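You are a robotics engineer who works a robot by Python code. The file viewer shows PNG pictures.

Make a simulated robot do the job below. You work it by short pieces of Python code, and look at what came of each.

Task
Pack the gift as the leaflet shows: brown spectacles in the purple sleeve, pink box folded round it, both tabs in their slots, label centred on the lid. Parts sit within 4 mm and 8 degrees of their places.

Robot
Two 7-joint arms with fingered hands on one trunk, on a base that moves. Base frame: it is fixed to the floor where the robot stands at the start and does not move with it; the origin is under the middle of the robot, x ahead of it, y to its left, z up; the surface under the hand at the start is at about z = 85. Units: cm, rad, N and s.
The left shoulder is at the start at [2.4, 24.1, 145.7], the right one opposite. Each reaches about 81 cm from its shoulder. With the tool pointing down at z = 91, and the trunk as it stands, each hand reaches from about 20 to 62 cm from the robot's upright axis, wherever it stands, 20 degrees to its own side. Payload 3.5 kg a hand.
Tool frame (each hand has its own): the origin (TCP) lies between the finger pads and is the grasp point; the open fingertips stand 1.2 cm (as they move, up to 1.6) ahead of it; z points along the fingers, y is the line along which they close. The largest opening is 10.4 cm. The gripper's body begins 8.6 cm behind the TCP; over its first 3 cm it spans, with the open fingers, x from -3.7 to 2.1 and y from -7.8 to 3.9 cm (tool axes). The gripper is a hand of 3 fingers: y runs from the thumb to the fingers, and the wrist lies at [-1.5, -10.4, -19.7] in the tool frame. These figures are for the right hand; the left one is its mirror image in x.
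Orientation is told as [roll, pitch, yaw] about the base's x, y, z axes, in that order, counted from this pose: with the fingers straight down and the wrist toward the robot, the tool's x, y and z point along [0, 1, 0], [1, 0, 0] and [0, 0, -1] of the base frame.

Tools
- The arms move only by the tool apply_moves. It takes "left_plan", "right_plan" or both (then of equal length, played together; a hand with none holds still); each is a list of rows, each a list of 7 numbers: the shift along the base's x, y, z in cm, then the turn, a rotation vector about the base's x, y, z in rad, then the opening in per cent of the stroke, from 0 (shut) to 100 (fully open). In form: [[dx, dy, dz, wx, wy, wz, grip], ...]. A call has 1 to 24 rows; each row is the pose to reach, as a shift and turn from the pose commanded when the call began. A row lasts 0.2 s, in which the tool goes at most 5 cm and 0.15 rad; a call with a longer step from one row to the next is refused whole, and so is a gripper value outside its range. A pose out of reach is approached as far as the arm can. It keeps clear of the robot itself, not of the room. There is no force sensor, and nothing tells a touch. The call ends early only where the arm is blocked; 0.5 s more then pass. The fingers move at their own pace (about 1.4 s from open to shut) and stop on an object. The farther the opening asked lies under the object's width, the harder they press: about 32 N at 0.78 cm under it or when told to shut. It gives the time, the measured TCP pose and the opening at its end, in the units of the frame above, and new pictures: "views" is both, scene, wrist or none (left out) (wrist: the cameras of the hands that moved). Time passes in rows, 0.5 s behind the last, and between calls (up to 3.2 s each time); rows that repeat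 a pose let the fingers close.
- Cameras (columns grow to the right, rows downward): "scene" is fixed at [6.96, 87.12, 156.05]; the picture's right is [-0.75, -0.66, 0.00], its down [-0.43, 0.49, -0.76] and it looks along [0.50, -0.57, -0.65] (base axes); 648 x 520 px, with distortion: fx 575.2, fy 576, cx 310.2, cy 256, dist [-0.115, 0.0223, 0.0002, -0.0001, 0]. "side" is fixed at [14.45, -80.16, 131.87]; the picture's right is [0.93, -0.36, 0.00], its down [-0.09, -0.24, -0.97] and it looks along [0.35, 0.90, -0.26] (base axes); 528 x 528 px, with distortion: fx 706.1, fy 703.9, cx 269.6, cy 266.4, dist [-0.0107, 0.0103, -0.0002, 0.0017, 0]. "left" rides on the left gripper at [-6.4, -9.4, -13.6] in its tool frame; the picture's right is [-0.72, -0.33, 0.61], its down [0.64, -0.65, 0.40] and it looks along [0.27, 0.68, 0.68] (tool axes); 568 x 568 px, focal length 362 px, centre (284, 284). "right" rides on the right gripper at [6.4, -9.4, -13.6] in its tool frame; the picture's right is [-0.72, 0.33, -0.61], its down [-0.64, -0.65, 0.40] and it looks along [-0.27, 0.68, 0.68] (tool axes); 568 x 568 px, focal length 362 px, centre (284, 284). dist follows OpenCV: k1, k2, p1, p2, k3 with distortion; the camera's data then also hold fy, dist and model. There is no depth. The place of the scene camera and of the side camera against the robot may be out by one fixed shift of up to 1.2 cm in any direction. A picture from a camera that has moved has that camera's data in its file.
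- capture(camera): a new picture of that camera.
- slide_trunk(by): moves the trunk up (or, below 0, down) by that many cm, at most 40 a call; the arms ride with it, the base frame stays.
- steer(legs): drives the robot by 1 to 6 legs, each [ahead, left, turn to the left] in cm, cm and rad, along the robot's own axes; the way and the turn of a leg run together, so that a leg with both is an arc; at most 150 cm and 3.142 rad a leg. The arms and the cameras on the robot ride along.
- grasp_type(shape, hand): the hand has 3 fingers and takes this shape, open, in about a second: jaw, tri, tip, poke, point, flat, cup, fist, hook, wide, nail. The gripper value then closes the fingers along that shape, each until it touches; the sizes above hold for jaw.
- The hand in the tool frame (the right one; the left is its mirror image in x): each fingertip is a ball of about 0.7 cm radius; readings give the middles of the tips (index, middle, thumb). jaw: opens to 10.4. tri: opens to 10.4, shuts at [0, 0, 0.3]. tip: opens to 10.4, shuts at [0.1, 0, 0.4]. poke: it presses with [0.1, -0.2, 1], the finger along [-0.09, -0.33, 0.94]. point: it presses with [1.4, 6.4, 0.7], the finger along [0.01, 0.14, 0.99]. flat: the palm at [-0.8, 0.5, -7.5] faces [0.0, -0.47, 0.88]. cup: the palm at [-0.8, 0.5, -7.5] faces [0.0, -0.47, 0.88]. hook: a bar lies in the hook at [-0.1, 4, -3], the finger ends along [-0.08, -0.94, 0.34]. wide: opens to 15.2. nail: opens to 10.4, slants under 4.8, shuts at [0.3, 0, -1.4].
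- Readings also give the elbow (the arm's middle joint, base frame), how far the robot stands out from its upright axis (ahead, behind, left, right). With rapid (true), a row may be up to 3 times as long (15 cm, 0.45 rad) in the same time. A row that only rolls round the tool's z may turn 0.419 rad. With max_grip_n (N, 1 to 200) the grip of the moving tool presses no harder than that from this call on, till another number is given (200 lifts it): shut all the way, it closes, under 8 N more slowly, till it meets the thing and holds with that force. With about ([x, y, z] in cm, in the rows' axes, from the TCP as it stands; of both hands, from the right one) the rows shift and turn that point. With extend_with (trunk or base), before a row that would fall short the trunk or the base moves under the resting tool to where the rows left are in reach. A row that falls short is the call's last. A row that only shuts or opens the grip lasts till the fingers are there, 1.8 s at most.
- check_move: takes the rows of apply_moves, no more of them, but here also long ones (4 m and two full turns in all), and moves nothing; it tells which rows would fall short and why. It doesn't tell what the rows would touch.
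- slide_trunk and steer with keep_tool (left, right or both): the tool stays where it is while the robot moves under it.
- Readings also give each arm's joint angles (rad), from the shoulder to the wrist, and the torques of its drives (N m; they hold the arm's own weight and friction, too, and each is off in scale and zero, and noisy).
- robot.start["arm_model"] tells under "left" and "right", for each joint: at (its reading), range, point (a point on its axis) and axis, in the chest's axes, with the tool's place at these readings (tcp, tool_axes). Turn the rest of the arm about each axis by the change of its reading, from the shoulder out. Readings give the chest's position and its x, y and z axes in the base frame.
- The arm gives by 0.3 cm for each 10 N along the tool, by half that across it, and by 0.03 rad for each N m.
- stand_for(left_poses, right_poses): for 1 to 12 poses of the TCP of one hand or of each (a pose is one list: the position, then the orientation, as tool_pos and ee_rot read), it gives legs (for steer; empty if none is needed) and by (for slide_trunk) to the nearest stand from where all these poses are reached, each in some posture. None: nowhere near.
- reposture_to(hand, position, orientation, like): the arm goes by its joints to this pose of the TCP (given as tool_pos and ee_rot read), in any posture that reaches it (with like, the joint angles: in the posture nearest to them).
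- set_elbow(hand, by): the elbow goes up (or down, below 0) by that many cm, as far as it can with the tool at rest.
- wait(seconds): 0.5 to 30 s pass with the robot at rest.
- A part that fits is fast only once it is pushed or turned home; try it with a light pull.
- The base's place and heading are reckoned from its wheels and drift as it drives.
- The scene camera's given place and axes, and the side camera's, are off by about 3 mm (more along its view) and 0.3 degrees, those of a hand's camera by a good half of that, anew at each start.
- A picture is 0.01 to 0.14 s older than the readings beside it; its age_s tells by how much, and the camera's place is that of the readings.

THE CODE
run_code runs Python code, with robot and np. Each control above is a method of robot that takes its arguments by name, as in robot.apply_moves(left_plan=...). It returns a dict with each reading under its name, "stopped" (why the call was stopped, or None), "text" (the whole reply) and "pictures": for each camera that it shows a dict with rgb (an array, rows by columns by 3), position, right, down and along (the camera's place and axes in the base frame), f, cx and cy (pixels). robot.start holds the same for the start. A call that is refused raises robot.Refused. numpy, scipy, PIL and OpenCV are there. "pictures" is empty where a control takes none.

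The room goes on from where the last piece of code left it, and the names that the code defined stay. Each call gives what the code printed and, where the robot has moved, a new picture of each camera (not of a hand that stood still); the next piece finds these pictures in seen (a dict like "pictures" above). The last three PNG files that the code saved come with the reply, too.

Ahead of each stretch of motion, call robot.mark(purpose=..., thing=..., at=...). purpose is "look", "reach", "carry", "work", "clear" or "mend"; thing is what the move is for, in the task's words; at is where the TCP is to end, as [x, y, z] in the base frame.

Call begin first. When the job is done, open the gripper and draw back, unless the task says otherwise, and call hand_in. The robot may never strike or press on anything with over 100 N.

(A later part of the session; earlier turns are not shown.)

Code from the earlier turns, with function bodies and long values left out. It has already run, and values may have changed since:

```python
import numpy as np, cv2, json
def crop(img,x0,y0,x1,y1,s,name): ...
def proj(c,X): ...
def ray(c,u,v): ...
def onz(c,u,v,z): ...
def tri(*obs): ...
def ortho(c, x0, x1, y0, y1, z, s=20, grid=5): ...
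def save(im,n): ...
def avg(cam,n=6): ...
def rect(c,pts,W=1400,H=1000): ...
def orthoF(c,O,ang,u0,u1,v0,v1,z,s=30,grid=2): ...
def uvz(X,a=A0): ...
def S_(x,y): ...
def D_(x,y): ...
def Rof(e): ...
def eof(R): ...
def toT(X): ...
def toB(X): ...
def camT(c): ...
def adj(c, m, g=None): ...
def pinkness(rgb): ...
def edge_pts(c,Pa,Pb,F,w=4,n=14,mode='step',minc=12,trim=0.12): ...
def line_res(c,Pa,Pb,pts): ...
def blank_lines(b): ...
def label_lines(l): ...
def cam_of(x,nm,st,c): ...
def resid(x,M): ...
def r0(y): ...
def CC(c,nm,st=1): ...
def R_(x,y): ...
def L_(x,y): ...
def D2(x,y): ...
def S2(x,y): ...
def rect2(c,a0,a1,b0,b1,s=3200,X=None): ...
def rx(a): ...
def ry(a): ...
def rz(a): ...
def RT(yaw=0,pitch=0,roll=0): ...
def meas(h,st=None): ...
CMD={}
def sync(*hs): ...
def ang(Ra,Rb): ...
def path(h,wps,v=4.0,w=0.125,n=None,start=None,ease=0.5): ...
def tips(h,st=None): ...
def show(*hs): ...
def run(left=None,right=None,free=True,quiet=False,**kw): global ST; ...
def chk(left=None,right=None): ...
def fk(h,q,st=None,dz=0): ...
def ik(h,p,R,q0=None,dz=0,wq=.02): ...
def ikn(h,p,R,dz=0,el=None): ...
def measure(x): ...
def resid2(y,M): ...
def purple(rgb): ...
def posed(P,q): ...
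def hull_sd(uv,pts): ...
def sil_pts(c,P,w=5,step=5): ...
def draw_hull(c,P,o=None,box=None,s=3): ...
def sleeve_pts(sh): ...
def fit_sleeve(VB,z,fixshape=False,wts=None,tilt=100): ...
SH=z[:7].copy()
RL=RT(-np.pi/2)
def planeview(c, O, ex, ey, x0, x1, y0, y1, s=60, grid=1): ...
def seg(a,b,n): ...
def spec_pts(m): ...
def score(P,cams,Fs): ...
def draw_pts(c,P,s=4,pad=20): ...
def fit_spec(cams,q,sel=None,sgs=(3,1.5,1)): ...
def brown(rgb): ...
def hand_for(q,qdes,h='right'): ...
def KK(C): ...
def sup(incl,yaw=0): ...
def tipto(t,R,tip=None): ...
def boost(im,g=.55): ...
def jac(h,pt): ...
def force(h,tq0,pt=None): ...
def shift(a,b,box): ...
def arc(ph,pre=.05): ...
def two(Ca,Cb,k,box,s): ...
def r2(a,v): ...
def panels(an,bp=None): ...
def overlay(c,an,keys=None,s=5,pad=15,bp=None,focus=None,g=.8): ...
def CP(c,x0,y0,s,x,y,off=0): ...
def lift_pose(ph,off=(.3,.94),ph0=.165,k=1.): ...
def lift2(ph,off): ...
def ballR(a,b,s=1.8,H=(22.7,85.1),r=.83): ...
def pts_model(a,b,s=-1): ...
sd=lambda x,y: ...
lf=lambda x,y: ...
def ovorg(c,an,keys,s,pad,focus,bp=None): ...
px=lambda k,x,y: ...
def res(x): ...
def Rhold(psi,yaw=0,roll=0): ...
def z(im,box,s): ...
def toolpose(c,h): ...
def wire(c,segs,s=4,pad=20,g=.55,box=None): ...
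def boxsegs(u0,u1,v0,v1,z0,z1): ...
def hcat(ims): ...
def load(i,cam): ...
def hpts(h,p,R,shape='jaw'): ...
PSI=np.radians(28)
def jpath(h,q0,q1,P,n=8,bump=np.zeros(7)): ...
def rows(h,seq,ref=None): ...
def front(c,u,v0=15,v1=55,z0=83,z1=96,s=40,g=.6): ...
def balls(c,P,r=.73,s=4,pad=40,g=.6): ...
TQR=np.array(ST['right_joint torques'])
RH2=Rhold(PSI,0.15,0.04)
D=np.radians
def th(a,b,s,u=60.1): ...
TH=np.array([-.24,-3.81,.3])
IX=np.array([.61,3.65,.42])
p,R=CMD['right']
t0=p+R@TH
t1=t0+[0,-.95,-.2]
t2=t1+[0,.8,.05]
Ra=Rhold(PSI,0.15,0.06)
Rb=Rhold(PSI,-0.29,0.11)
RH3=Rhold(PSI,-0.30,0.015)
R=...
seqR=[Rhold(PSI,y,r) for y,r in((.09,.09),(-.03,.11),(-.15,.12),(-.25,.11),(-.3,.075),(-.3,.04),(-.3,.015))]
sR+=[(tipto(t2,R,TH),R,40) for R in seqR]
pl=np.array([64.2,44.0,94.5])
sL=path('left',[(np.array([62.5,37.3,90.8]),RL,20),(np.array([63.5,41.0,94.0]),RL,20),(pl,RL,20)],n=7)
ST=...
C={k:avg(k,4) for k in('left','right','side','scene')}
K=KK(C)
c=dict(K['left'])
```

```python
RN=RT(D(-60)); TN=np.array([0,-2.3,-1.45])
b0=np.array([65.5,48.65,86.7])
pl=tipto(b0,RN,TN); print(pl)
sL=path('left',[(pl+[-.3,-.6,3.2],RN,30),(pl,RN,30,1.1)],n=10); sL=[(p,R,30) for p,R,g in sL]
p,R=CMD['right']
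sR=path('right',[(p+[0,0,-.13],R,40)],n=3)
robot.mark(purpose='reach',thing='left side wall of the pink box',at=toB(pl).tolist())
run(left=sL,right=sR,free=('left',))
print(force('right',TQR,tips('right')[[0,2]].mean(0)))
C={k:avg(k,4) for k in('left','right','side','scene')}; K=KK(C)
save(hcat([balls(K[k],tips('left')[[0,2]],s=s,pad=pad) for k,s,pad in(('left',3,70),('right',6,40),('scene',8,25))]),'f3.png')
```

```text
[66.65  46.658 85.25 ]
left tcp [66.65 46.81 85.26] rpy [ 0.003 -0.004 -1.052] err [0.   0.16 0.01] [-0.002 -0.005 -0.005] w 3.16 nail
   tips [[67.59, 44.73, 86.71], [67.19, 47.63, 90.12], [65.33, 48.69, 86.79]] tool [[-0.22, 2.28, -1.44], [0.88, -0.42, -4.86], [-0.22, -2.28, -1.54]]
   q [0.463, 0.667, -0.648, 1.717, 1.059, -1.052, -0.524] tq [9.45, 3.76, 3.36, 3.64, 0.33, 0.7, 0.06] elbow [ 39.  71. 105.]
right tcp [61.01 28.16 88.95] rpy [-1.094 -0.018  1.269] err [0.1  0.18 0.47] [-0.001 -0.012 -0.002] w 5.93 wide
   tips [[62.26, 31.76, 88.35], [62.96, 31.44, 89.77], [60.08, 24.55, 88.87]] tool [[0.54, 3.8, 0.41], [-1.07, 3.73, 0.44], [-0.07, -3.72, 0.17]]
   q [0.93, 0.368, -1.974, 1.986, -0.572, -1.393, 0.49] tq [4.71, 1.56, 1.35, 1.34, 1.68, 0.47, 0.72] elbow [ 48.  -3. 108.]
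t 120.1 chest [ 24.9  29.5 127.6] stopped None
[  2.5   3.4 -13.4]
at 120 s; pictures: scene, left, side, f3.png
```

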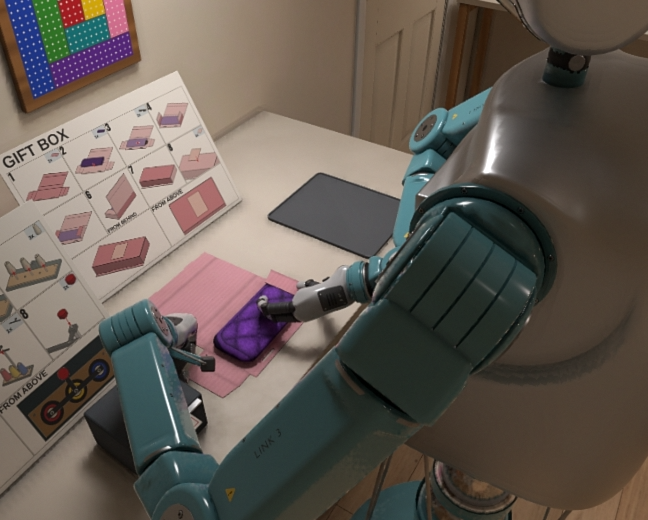

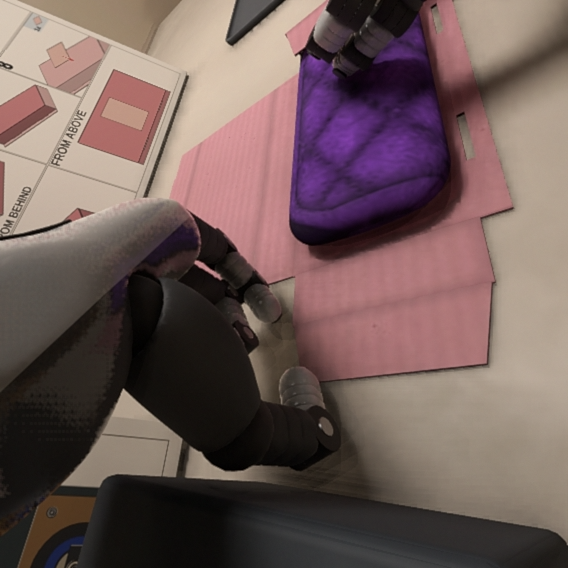

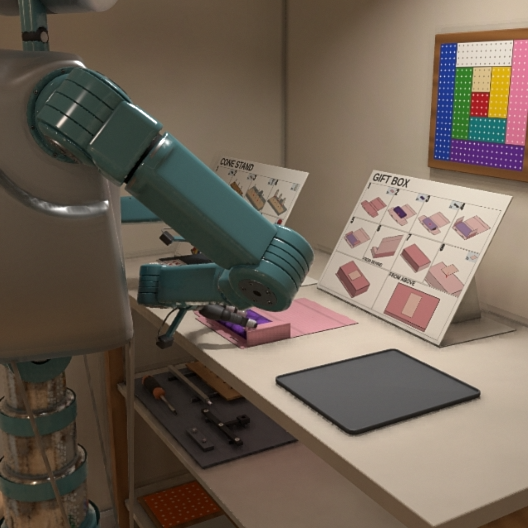

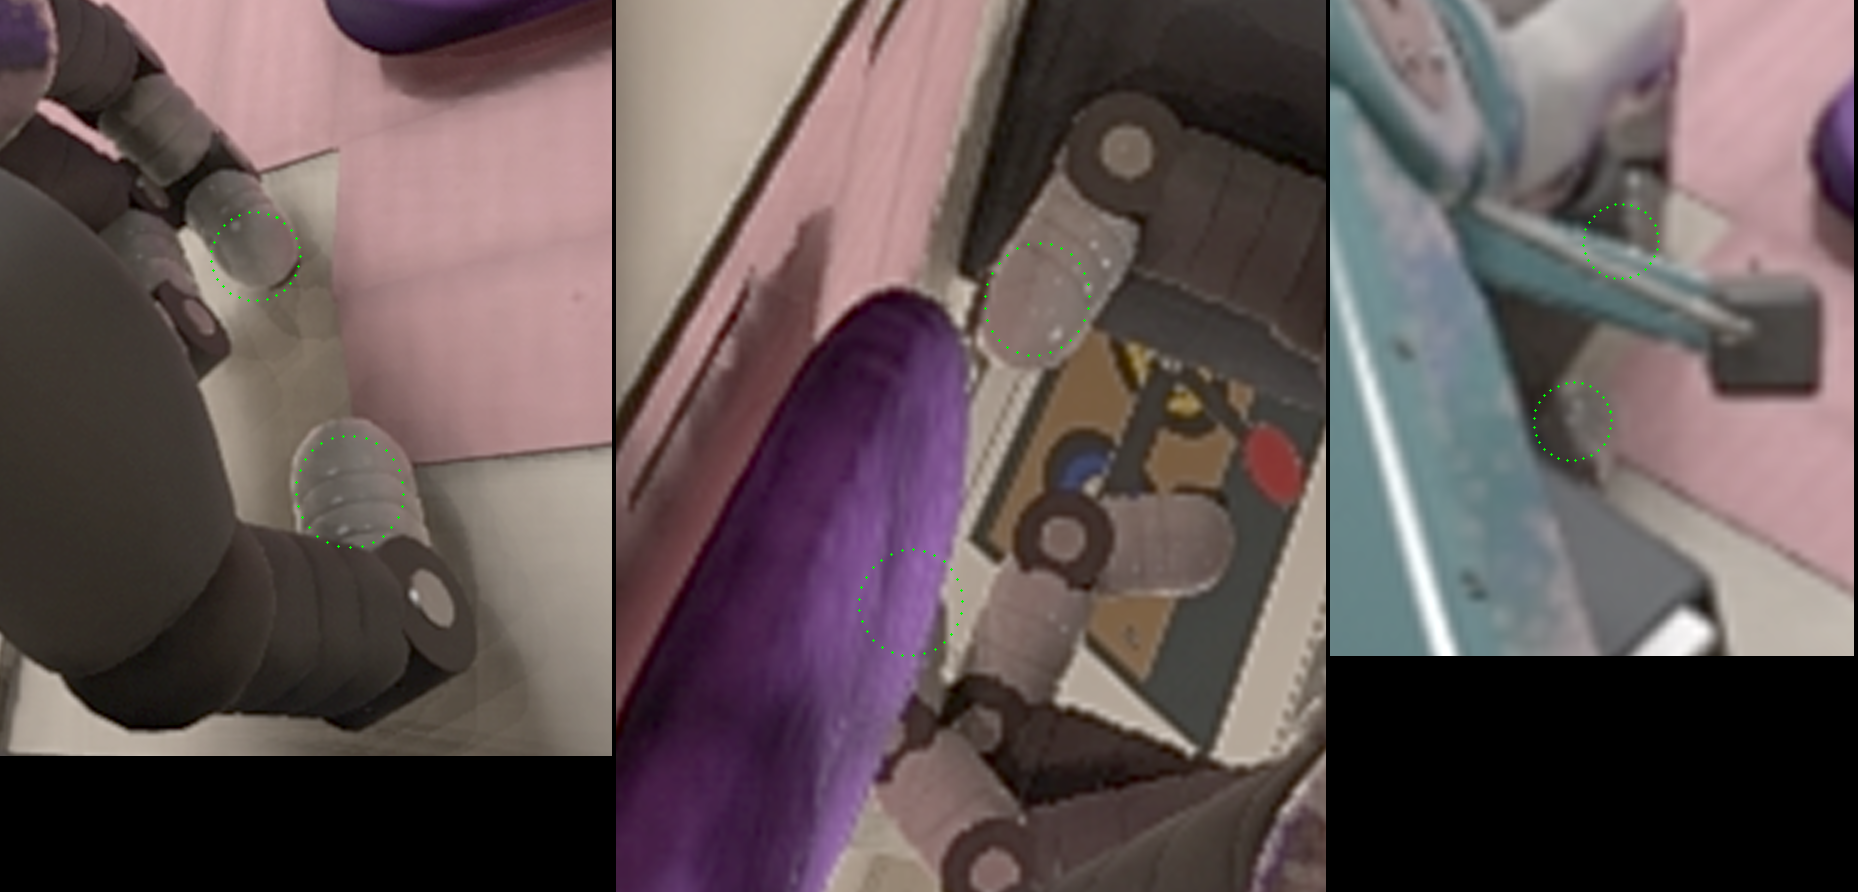

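```python
p,R=meas('left'); t=tips('left')[2]
c=dict(K['right']); c['rgb']=boost(c['rgb'],.55)
a=planeview(c,t,R[:,1],(0,0,1),-4,6,-2,5,s=100,grid=.5)
c=dict(K['left']); c['rgb']=boost(c['rgb'],.6)
b=orthoF(c,(0,0),0,62,70,42,52,85.12,s=85,grid=1)
save(hcat([a,b]),'f4.png')
```

```text
at 120 s; pictures: f4.png
```

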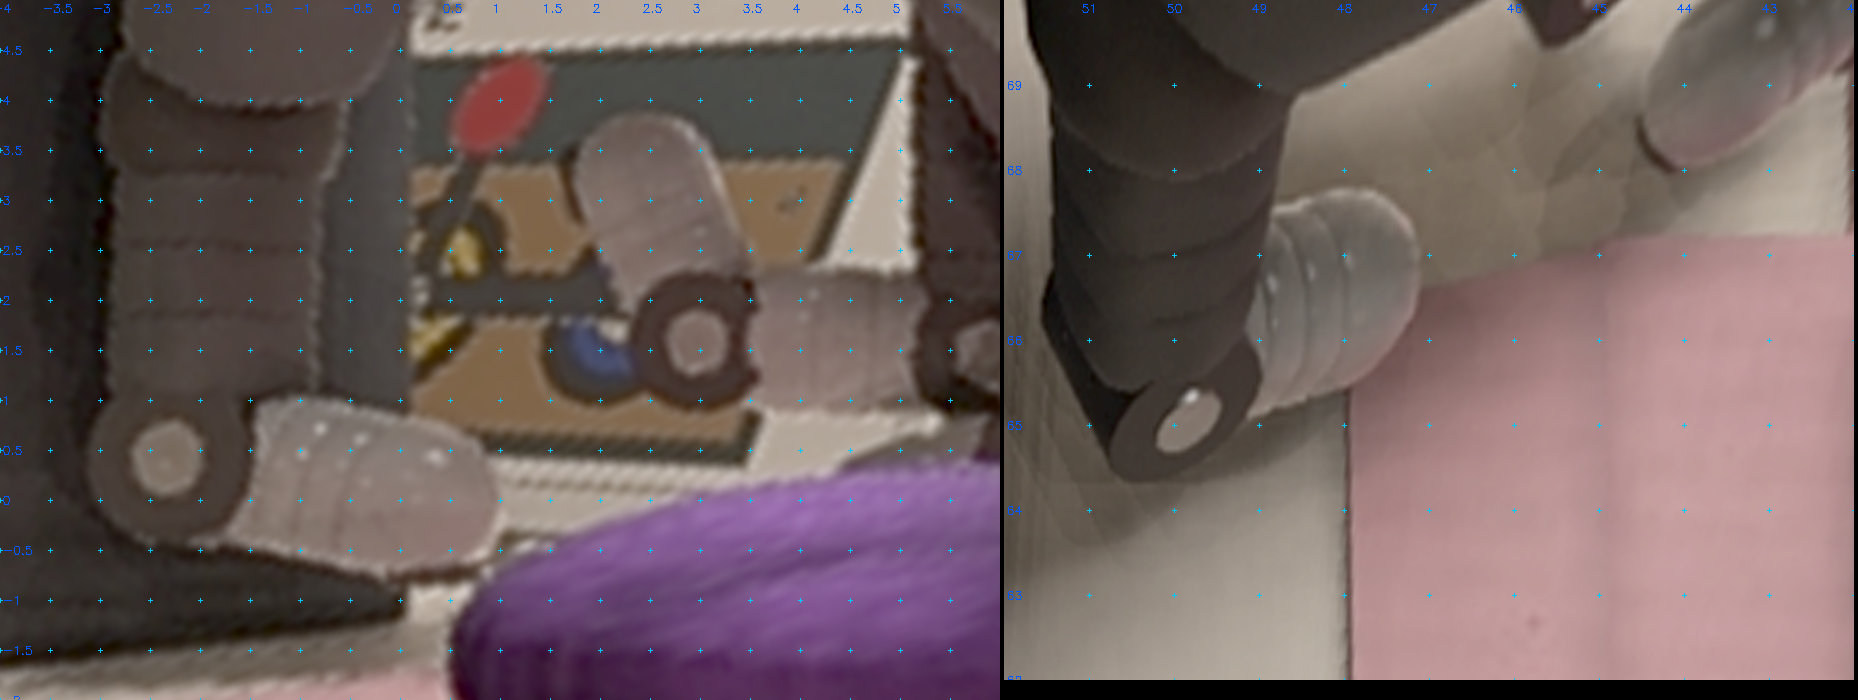

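```python
TN=np.array([-.22,-2.28,-1.52]); NP=TN+RN.T@np.array([0,-.75,-.72])
HL=np.array([65.6,42.0,85.05]); TQL=np.array(ST['left_joint torques'])
def liftpose(th,pre,dz=0):
    R=rx(max(0,th-.19))@RN; q=HL+rx(th)@np.array([0,5.96-pre,dz]); return tipto(q,R,NP),R
W=[(*liftpose(0,-.3,.35),30,.7),(*liftpose(0,-.3,-.12),30,.3),(*liftpose(0,.2,-.12),30,.3),(*liftpose(0,.65,-.1),30,.3),(*liftpose(.08,.7,-.03),30,.4),(*liftpose(.2,.72,-.02),30,.5)]
robot.mark(purpose='work',thing='left side wall of the pink box',at=toB(W[-1][0]).tolist())
run(left=path('left',W,ease=0),free=False); show('right')
print(force('left',TQL,tips('left')[2]))
def look(n=3,cams=('left','right')):
    global C,K
    C={k:avg(k,n) for k in cams}; K=KK(C)
look()
save(hcat([front(K['right'],64,v0=40,v1=54,z0=84,z1=93,s=70),z(C['left']['rgb'],(230,170,530,470),2.1)]),'f4.png')
```

```text
left tcp [66.93 46.41 85.07] rpy [ 0.008  0.019 -1.048] err [-0.    0.38 -0.19] [ 0.01   0.003 -0.001] w 3.29 nail
   tips [[67.88, 44.3, 86.46], [67.49, 47.11, 89.94], [65.57, 48.48, 86.66]] tool [[-0.22, 2.28, -1.44], [0.88, -0.42, -4.86], [-0.13, -2.5, -1.54]]
   q [0.483, 0.644, -0.663, 1.705, 1.025, -1.073, -0.497] tq [9.45, -0.39, 1.94, 4.9, 2.4, 1.51, 0.33] elbow [ 39.  70. 105.]
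t 122.4 chest [ 24.9  29.6 127.6] stopped None
right tcp [61.06 28.11 88.96] rpy [-1.093 -0.02   1.267] err [0.15 0.13 0.48] [ 0.002 -0.012 -0.004] w 6.02 wide
   tips [[62.18, 31.65, 88.35], [63.01, 31.39, 89.78], [60.15, 24.18, 88.83]] tool [[0.6, 3.7, 0.33], [-1.07, 3.73, 0.44], [-0.1, -4.02, 0.3]]
   q [0.93, 0.37, -1.974, 1.986, -0.572, -1.393, 0.492] tq [3.89, 0.8, -0.01, 1.6, 1.96, 0.92, 0.71] elbow [ 48.  -3. 108.]
t 122.4 chest [ 24.9  29.6 127.6] stopped None
[-1.5 -8.7  1. ]
at 123 s; pictures: scene, left, side, f4.png
```

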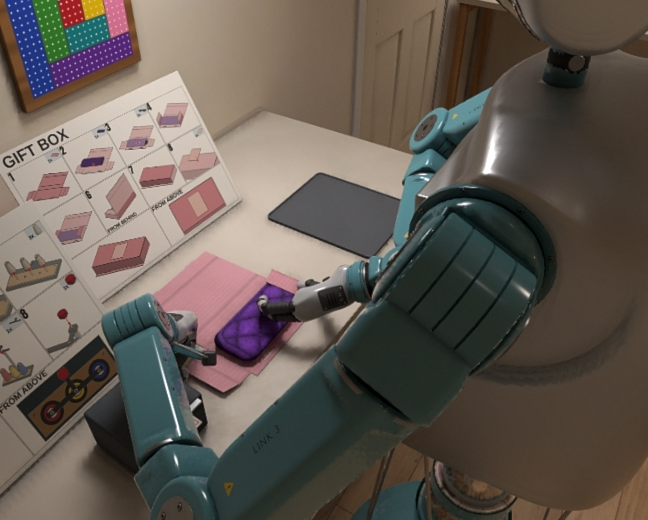

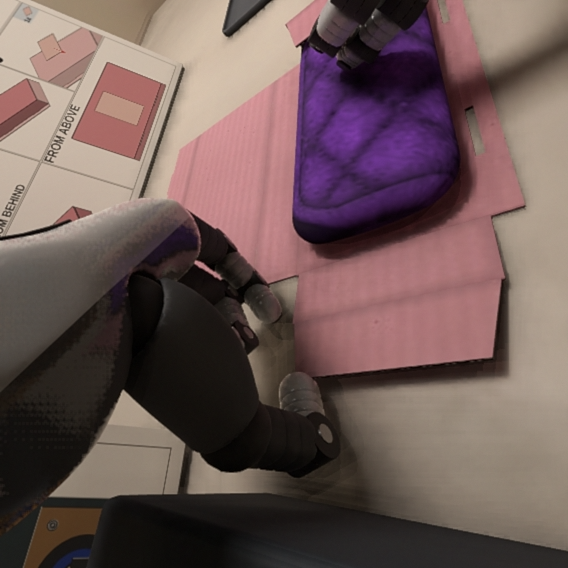

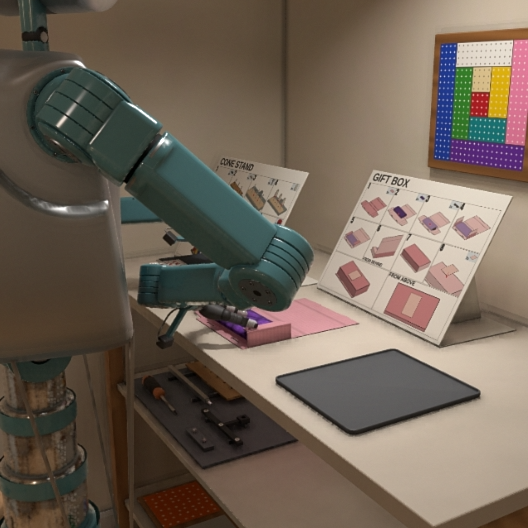

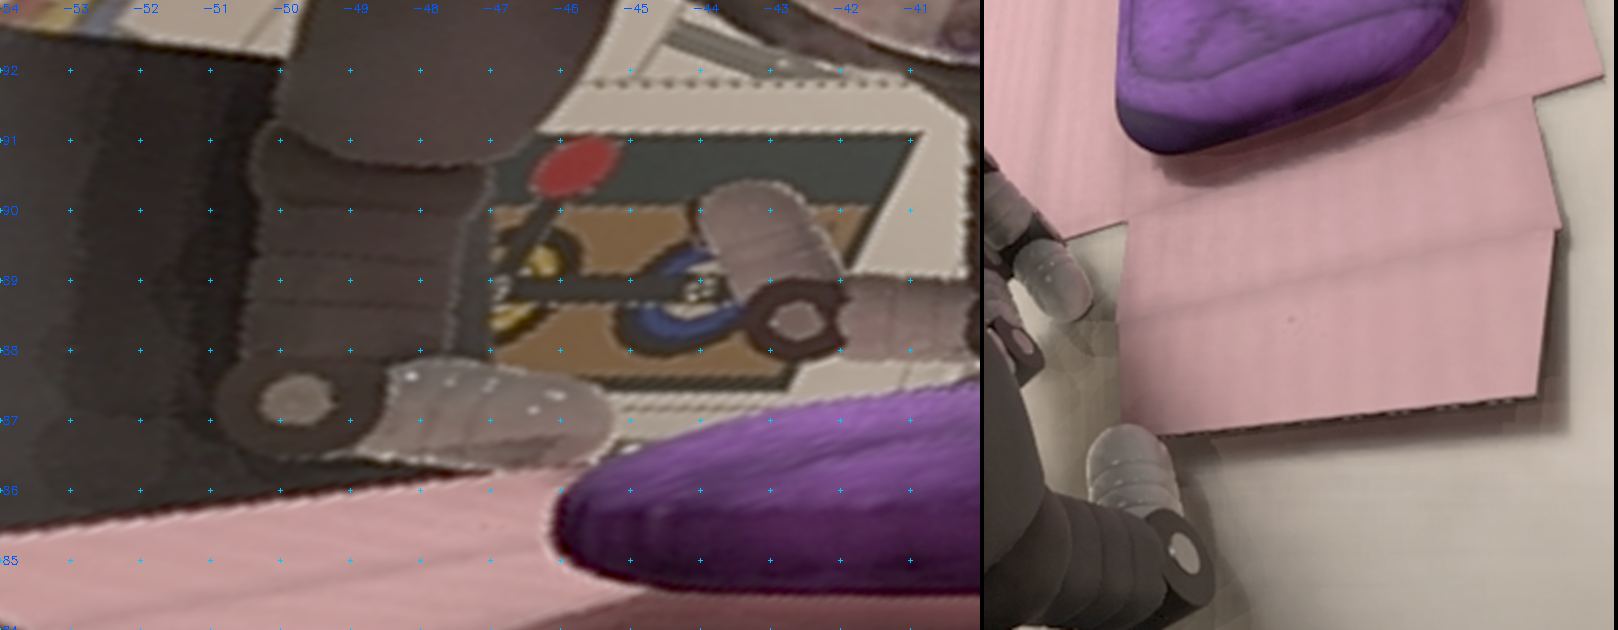

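```python
HL=np.array([65.5,42.0,85.05])
W=[(*liftpose(t,.68,0),30,.7) for t in(.34,.48,.62,.76)]
s1=path('left',W,ease=0)
pr,Rr_=liftpose(.74,-.7,0)
b1=np.array([65.3,49.05,86.0]); 
s2=path('left',[(pr,Rr_,30,.8),(tipto([65.3,48.7,88.3],rx(.2)@RN,TN),rx(.2)@RN,30,1.5),(tipto(b1+[0,.05,.9],RN,TN),RN,30,1.2),(tipto(b1,RN,TN),RN,30,.8)],start=s1[-1])
print(len(s1),len(s2))
robot.mark(purpose='work',thing='left side wall of the pink box',at=toB(s2[-1][0]).tolist())
run(left=s1+s2,free=('left',)); show('right')
print(force('left',TQL,tips('left')[2]))
look()
save(hcat([front(K['right'],59,v0=38,v1=54,z0=84,z1=93,s=60),z(C['left']['rgb'],(230,170,560,470),2.1)]),'f4.png')
```

```text
5 9
left tcp [66.43 47.13 84.5 ] rpy [-0.005  0.004 -1.047] err [-0.2  -0.05  0.02] [0.001 0.006 0.   ] w 3.09 nail
   tips [[67.39, 45.05, 85.93], [67.05, 47.95, 89.14], [65.1, 49.03, 86.04]] tool [[-0.22, 2.28, -1.44], [0.92, -0.42, -4.64], [-0.21, -2.32, -1.53]]
   q [0.457, 0.668, -0.653, 1.7, 1.065, -1.042, -0.536] tq [10.03, 4.05, 3.53, 3.19, 0.54, 0.58, -0.01] elbow [ 38.  71. 106.]
t 126.1 chest [ 24.9  29.6 127.6] stopped None
right tcp [61.02 28.17 88.97] rpy [-1.092 -0.021  1.265] err [0.11 0.18 0.49] [ 0.003 -0.011 -0.006] w 6.16 wide
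   tips [[62.29, 31.79, 88.4], [62.98, 31.44, 89.8], [60.18, 24.47, 88.85]] tool [[0.52, 3.82, 0.4], [-1.07, 3.73, 0.44], [-0.1, -3.78, 0.29]]
   q [0.93, 0.368, -1.972, 1.986, -0.569, -1.395, 0.49] tq [3.92, 0.92, 0.68, 1.09, 1.95, 0.37, 0.57] elbow [ 48.  -3. 108.]
t 126.1 chest [ 24.9  29.6 127.6] stopped None
[-0.5  0.7  1.2]
at 126 s; pictures: scene, left, side, f4.png
```

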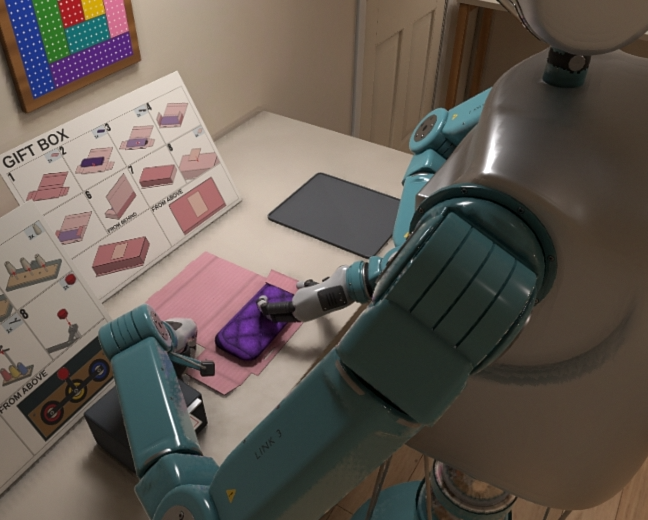

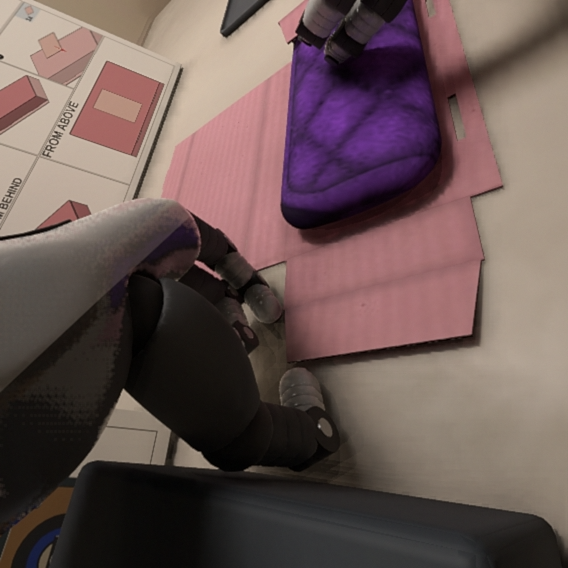

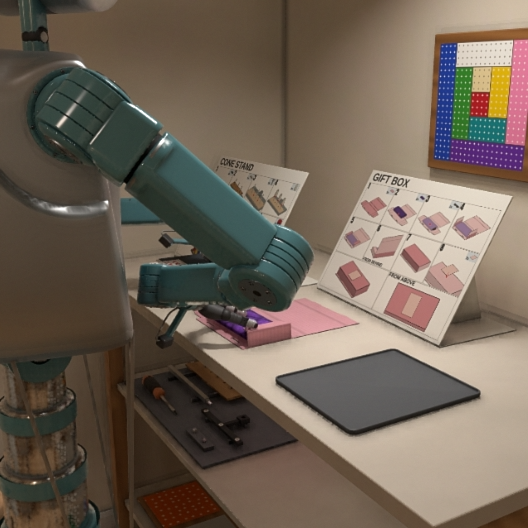

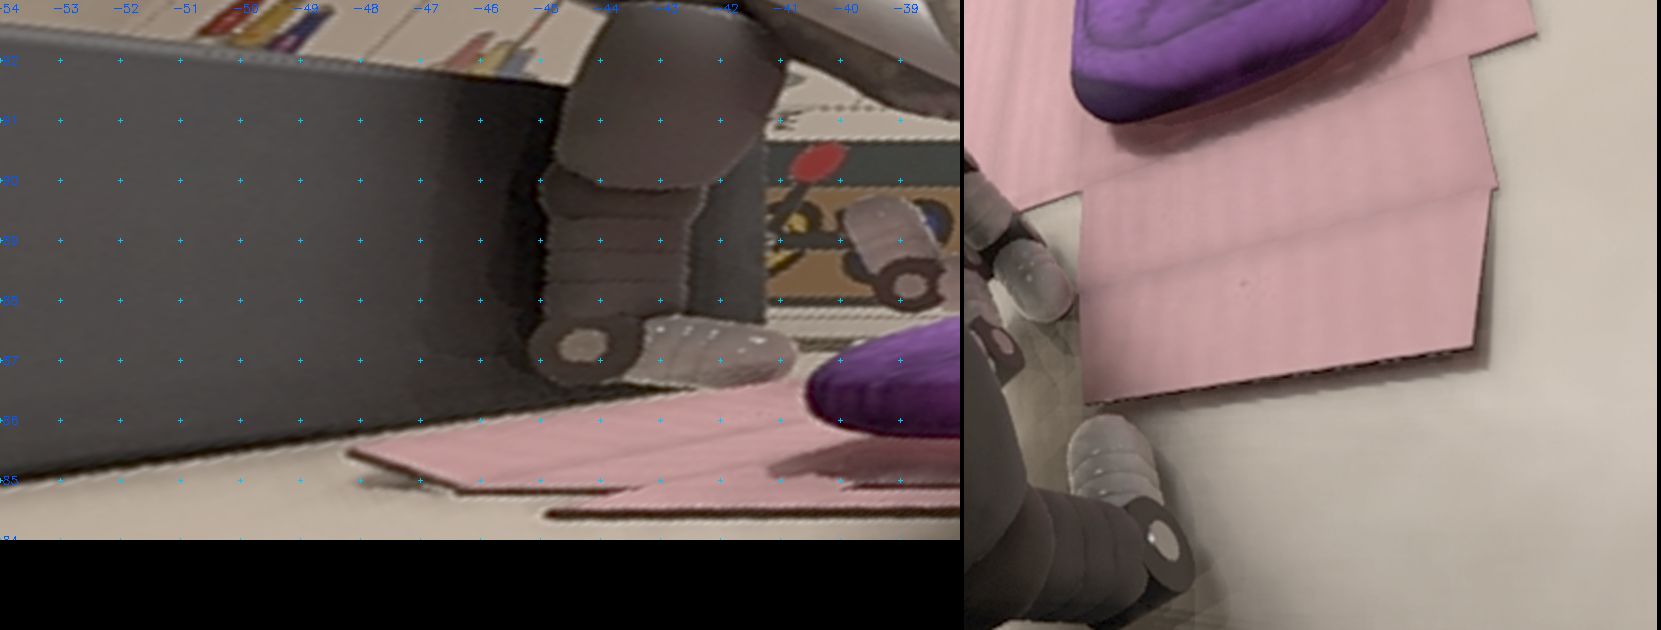

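```python
cL=K['left']; cR=K['right']
a=z(C['right']['rgb'],(290,30,370,130),9); b=z(C['left']['rgb'],(430,170,530,370),4.5)
save(hcat([a,b]),'f4.png')
for aa,bb in((0,0),(3,0),(5,0),(7,0)):
    M=panels([0,0,D(aa),D(bb),0,0,0],[67.2,32.38,0,85.12]); print(aa,bb,[((proj(cR,P[None])[0]-[290,30]+.5)*9).round() for P in(M['flapL'][1],M['wallL'][1],M['base'][1])],[((proj(cL,P[None])[0]-[430,170]+.5)*4.5+[724,0]).round() for P in(M['flapL'][1],M['wallL'][1],M['base'][1])])
```

```text
0 0 [array([411., 207.]), array([308., 326.]), array([194., 412.])] [array([917., 817.]), array([965., 444.]), array([1058.,  101.])]
3 0 [array([451., 221.]), array([330., 334.]), array([194., 412.])] [array([906., 804.]), array([961., 435.]), array([1058.,  101.])]
5 0 [array([476., 231.]), array([344., 339.]), array([194., 412.])] [array([898., 794.]), array([958., 429.]), array([1058.,  101.])]
7 0 [array([502., 242.]), array([358., 345.]), array([194., 412.])] [array([890., 782.]), array([954., 422.]), array([1058.,  101.])]
at 126 s; pictures: f4.png
```

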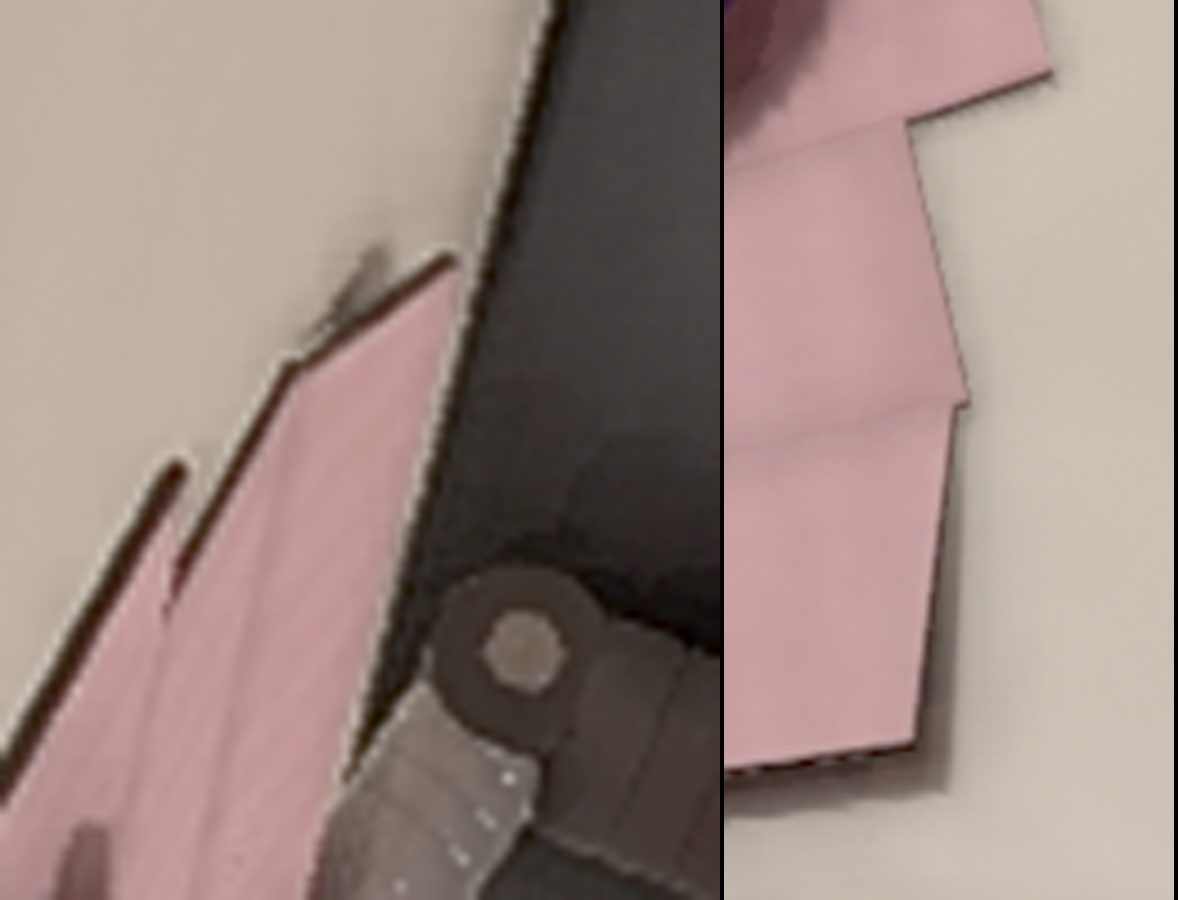

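```python
c=dict(K['left']); c['rgb']=boost(c['rgb'],.7)
save(orthoF(c,(0,0),0,55,70,22,50,85.12,s=55,grid=1),'o1.png'); print(c['position'])
print(SH)
```

```text
[56.176 52.017 98.221]
[4.232 1.189 2.138 8.89  2.168 1.393 0.164]
at 126 s; pictures: o1.png
```

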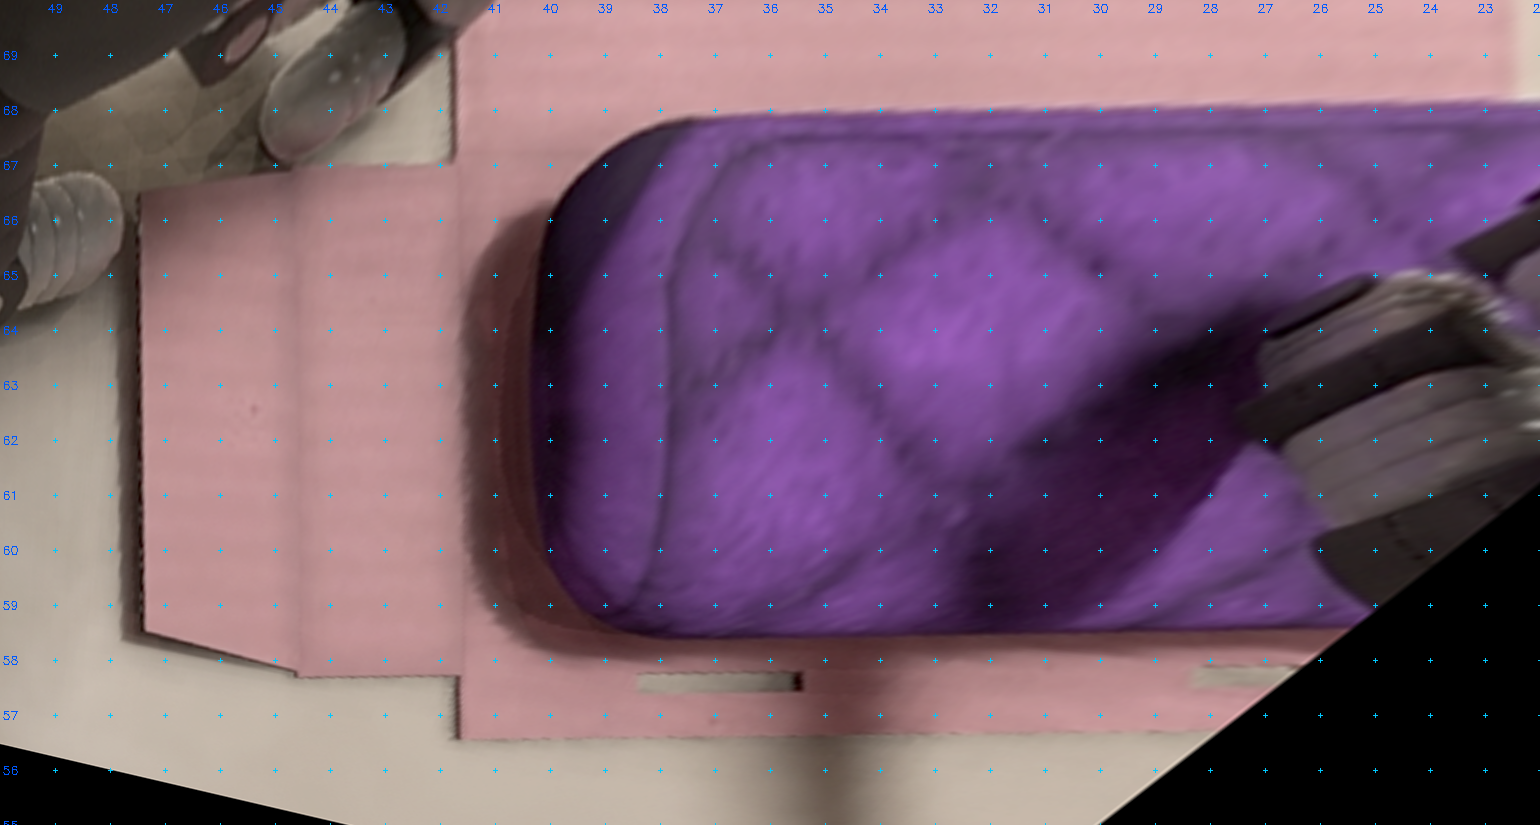

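```python
save(front(K['right'],58.0,v0=21,v1=33,z0=84,z1=90,s=130),'f1.png'); print(K['right']['position'])
```

```text
[43.831 23.437 89.277]
at 126 s; pictures: f1.png
```

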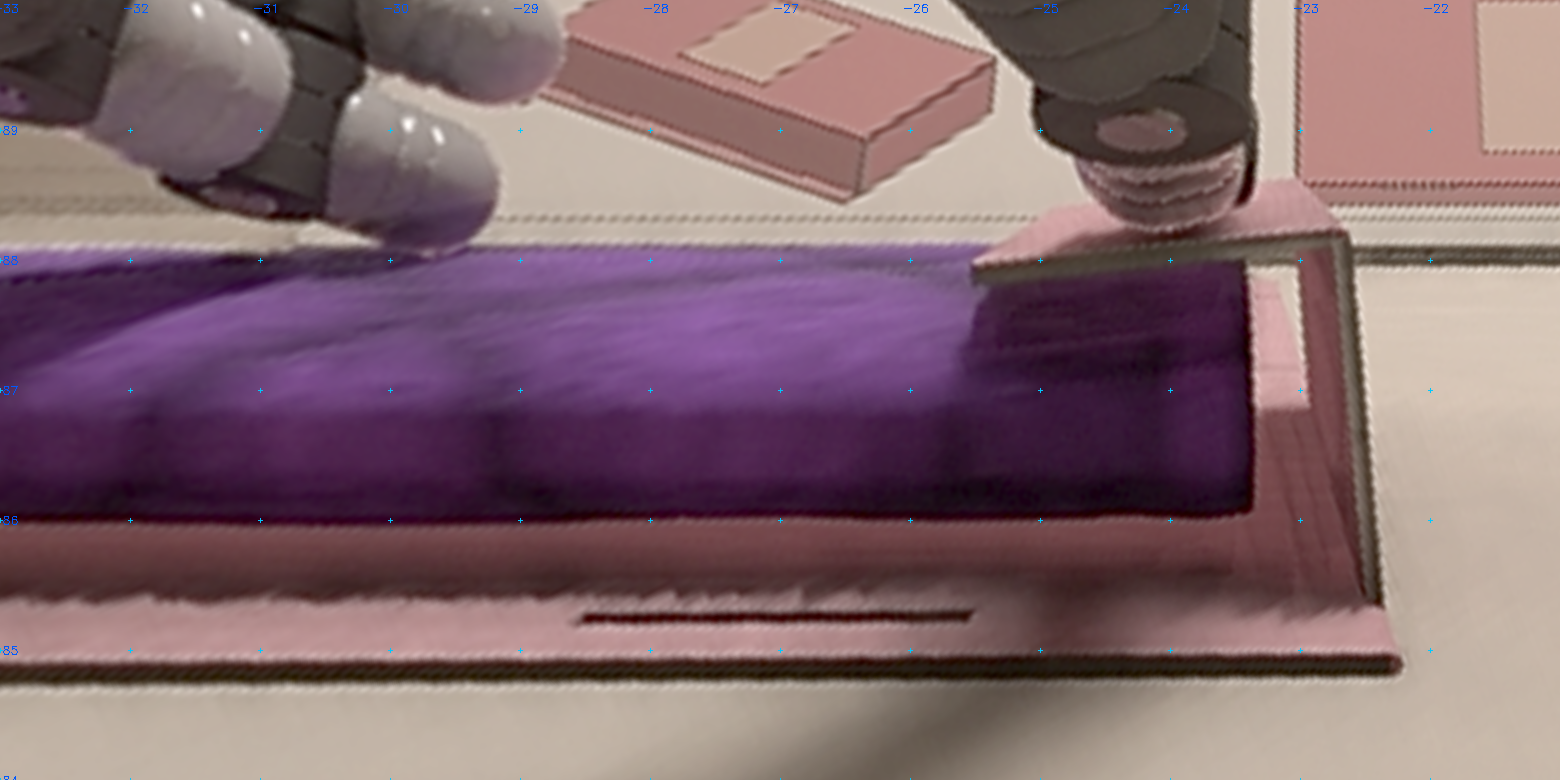

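```python
TC=TN+RN.T@np.array([.1,-.17,0]); VL=41.62; UL=65.55
def edgec(th,r): return np.array([UL,VL+r*np.cos(D(th))+.77,85.1+r*np.sin(D(th))+.21])
def ballL(a,b,s,u=None,r=.86):
    q=ballR(D(a),D(b),s,H=(0,85.1),r=r); return np.array([UL if u is None else u,VL-q[1],q[2]])
P=[np.array([UL,48.6,85.78]),np.array([UL,48.0,85.76]),edgec(15,5.5),edgec(30,5.35),edgec(45,5.3),edgec(62,5.3)]
print(np.round(P,2),ballL(65,50,2.6),ballL(90,52,2.3),ballL(101,68,2),ballL(102,78,1.85))
W=[(tipto(c_,RN,TC),RN,30,v) for c_,v in zip(P,(.5,.4,.7,.9,1.1,1.1))]
robot.mark(purpose='work',thing='left side wall of the pink box',at=toB(W[-1][0]).tolist())
run(left=path('left',W,ease=0),free=False)
print(force('left',TQL,tips('left')[2]))
look()
save(hcat([front(K['right'],58.3,v0=36,v1=52,z0=84,z1=93,s=60),z(C['left']['rgb'],(230,170,560,470),2.1)]),'f4.png')
```

```text
[[65.55 48.6  85.78]
 [65.55 48.   85.76]
 [65.55 47.7  86.73]
 [65.55 47.02 87.98]
 [65.55 46.14 89.06]
 [65.55 44.88 89.99]] [65.55  42.568 90.539] [65.55  40.337 90.194] [65.55  39.248 89.271] [65.55  39.146 88.894]
left tcp [66.99 43.18 88.48] rpy [ 0.006  0.005 -1.049] err [0.21 0.   0.01] [ 0.007 -0.003 -0.002] w 3.12 nail
   tips [[67.93, 41.09, 89.91], [67.56, 43.97, 93.13], [65.64, 45.08, 90.02]] tool [[-0.22, 2.28, -1.44], [0.92, -0.42, -4.64], [-0.21, -2.32, -1.53]]
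   q [0.536, 0.607, -0.681, 1.789, 0.979, -1.15, -0.38] tq [9.95, 1.93, 3.02, 4.02, 0.89, 0.77, 0.15] elbow [ 41.  69. 105.]
t 128.5 chest [ 24.9  29.6 127.6] stopped None
[-0.8 -2.6  1. ]
at 129 s; pictures: scene, left, side, f4.png
```

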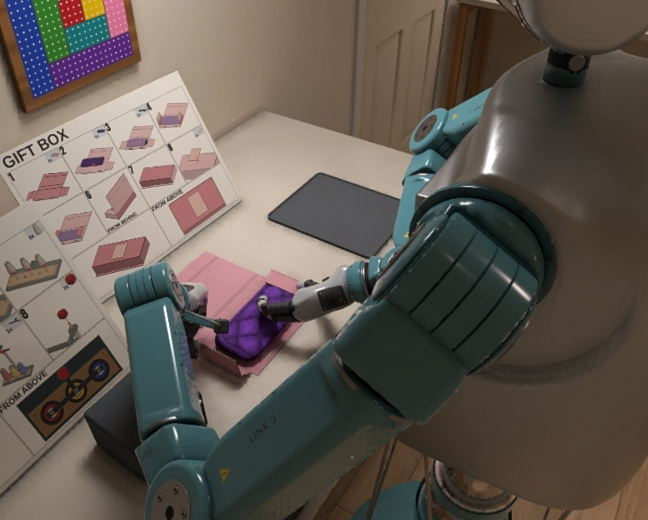

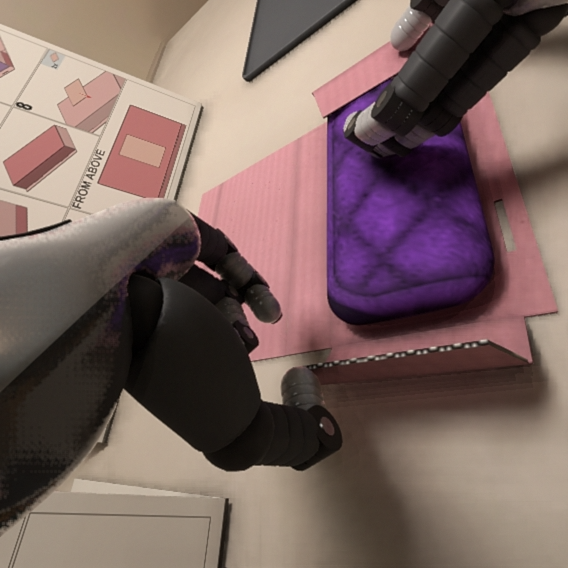

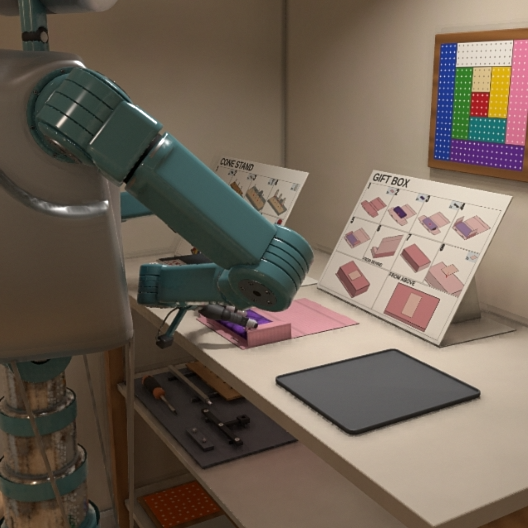

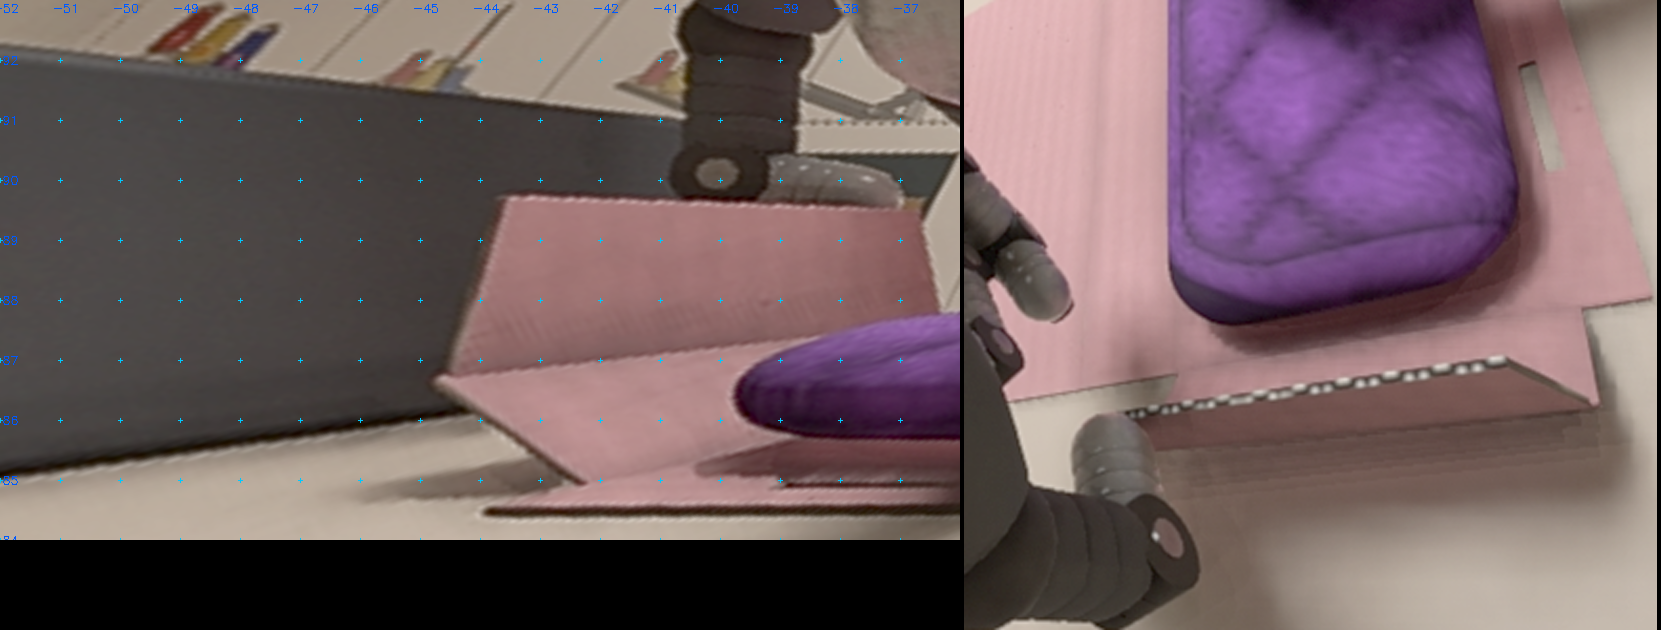

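```python
P=[ballL(46,54,2.4,65.3),ballL(68,54,2.1,65.1),ballL(88,58,1.9,65.0),ballL(100,68,1.7,65.0),ballL(102,79,1.55,65.0)]
print(np.round(P,2))
W=[(tipto(c_,RN,TC),RN,30,v) for c_,v in zip(P,(.8,1.1,1.1,.9,.5))]
robot.mark(purpose='work',thing='left top flap of the pink box',at=toB(W[-1][0]).tolist())
run(left=path('left',W,ease=0),free=False)
print(force('left',TQL,tips('left')[2]))
look()
save(np.vstack([front(K['right'],58.1,v0=21,v1=45,z0=84,z1=91,s=70)[:,:1680],np.pad(z(C['left']['rgb'],(230,250,568,480),2.1),((0,0),(0,1680-710),(0,0)))[:,:1680]]),'f4.png')
```

```text
[[65.3  44.13 89.77]
 [65.1  42.36 90.12]
 [65.   40.63 89.87]
 [65.   39.62 89.25]
 [65.   39.43 88.87]]
left tcp [66.4  37.75 87.49] rpy [ 0.006  0.007 -1.047] err [0.17 0.01 0.14] [ 0.009 -0.002  0.   ] w 3.17 nail
   tips [[67.34, 35.65, 88.91], [66.98, 38.53, 92.14], [65.13, 39.65, 89.09]] tool [[-0.22, 2.28, -1.44], [0.92, -0.42, -4.64], [-0.14, -2.29, -1.58]]
   q [0.553, 0.476, -0.757, 1.761, 0.841, -1.154, -0.286] tq [8.9, 0.64, 2.23, 3.46, 0.34, 0.96, 0.06] elbow [ 42.  66. 104.]
t 130.4 chest [ 24.9  29.6 127.6] stopped None
[ 2.  -5.3 -4.2]
at 130 s; pictures: scene, left, side, f4.png
```

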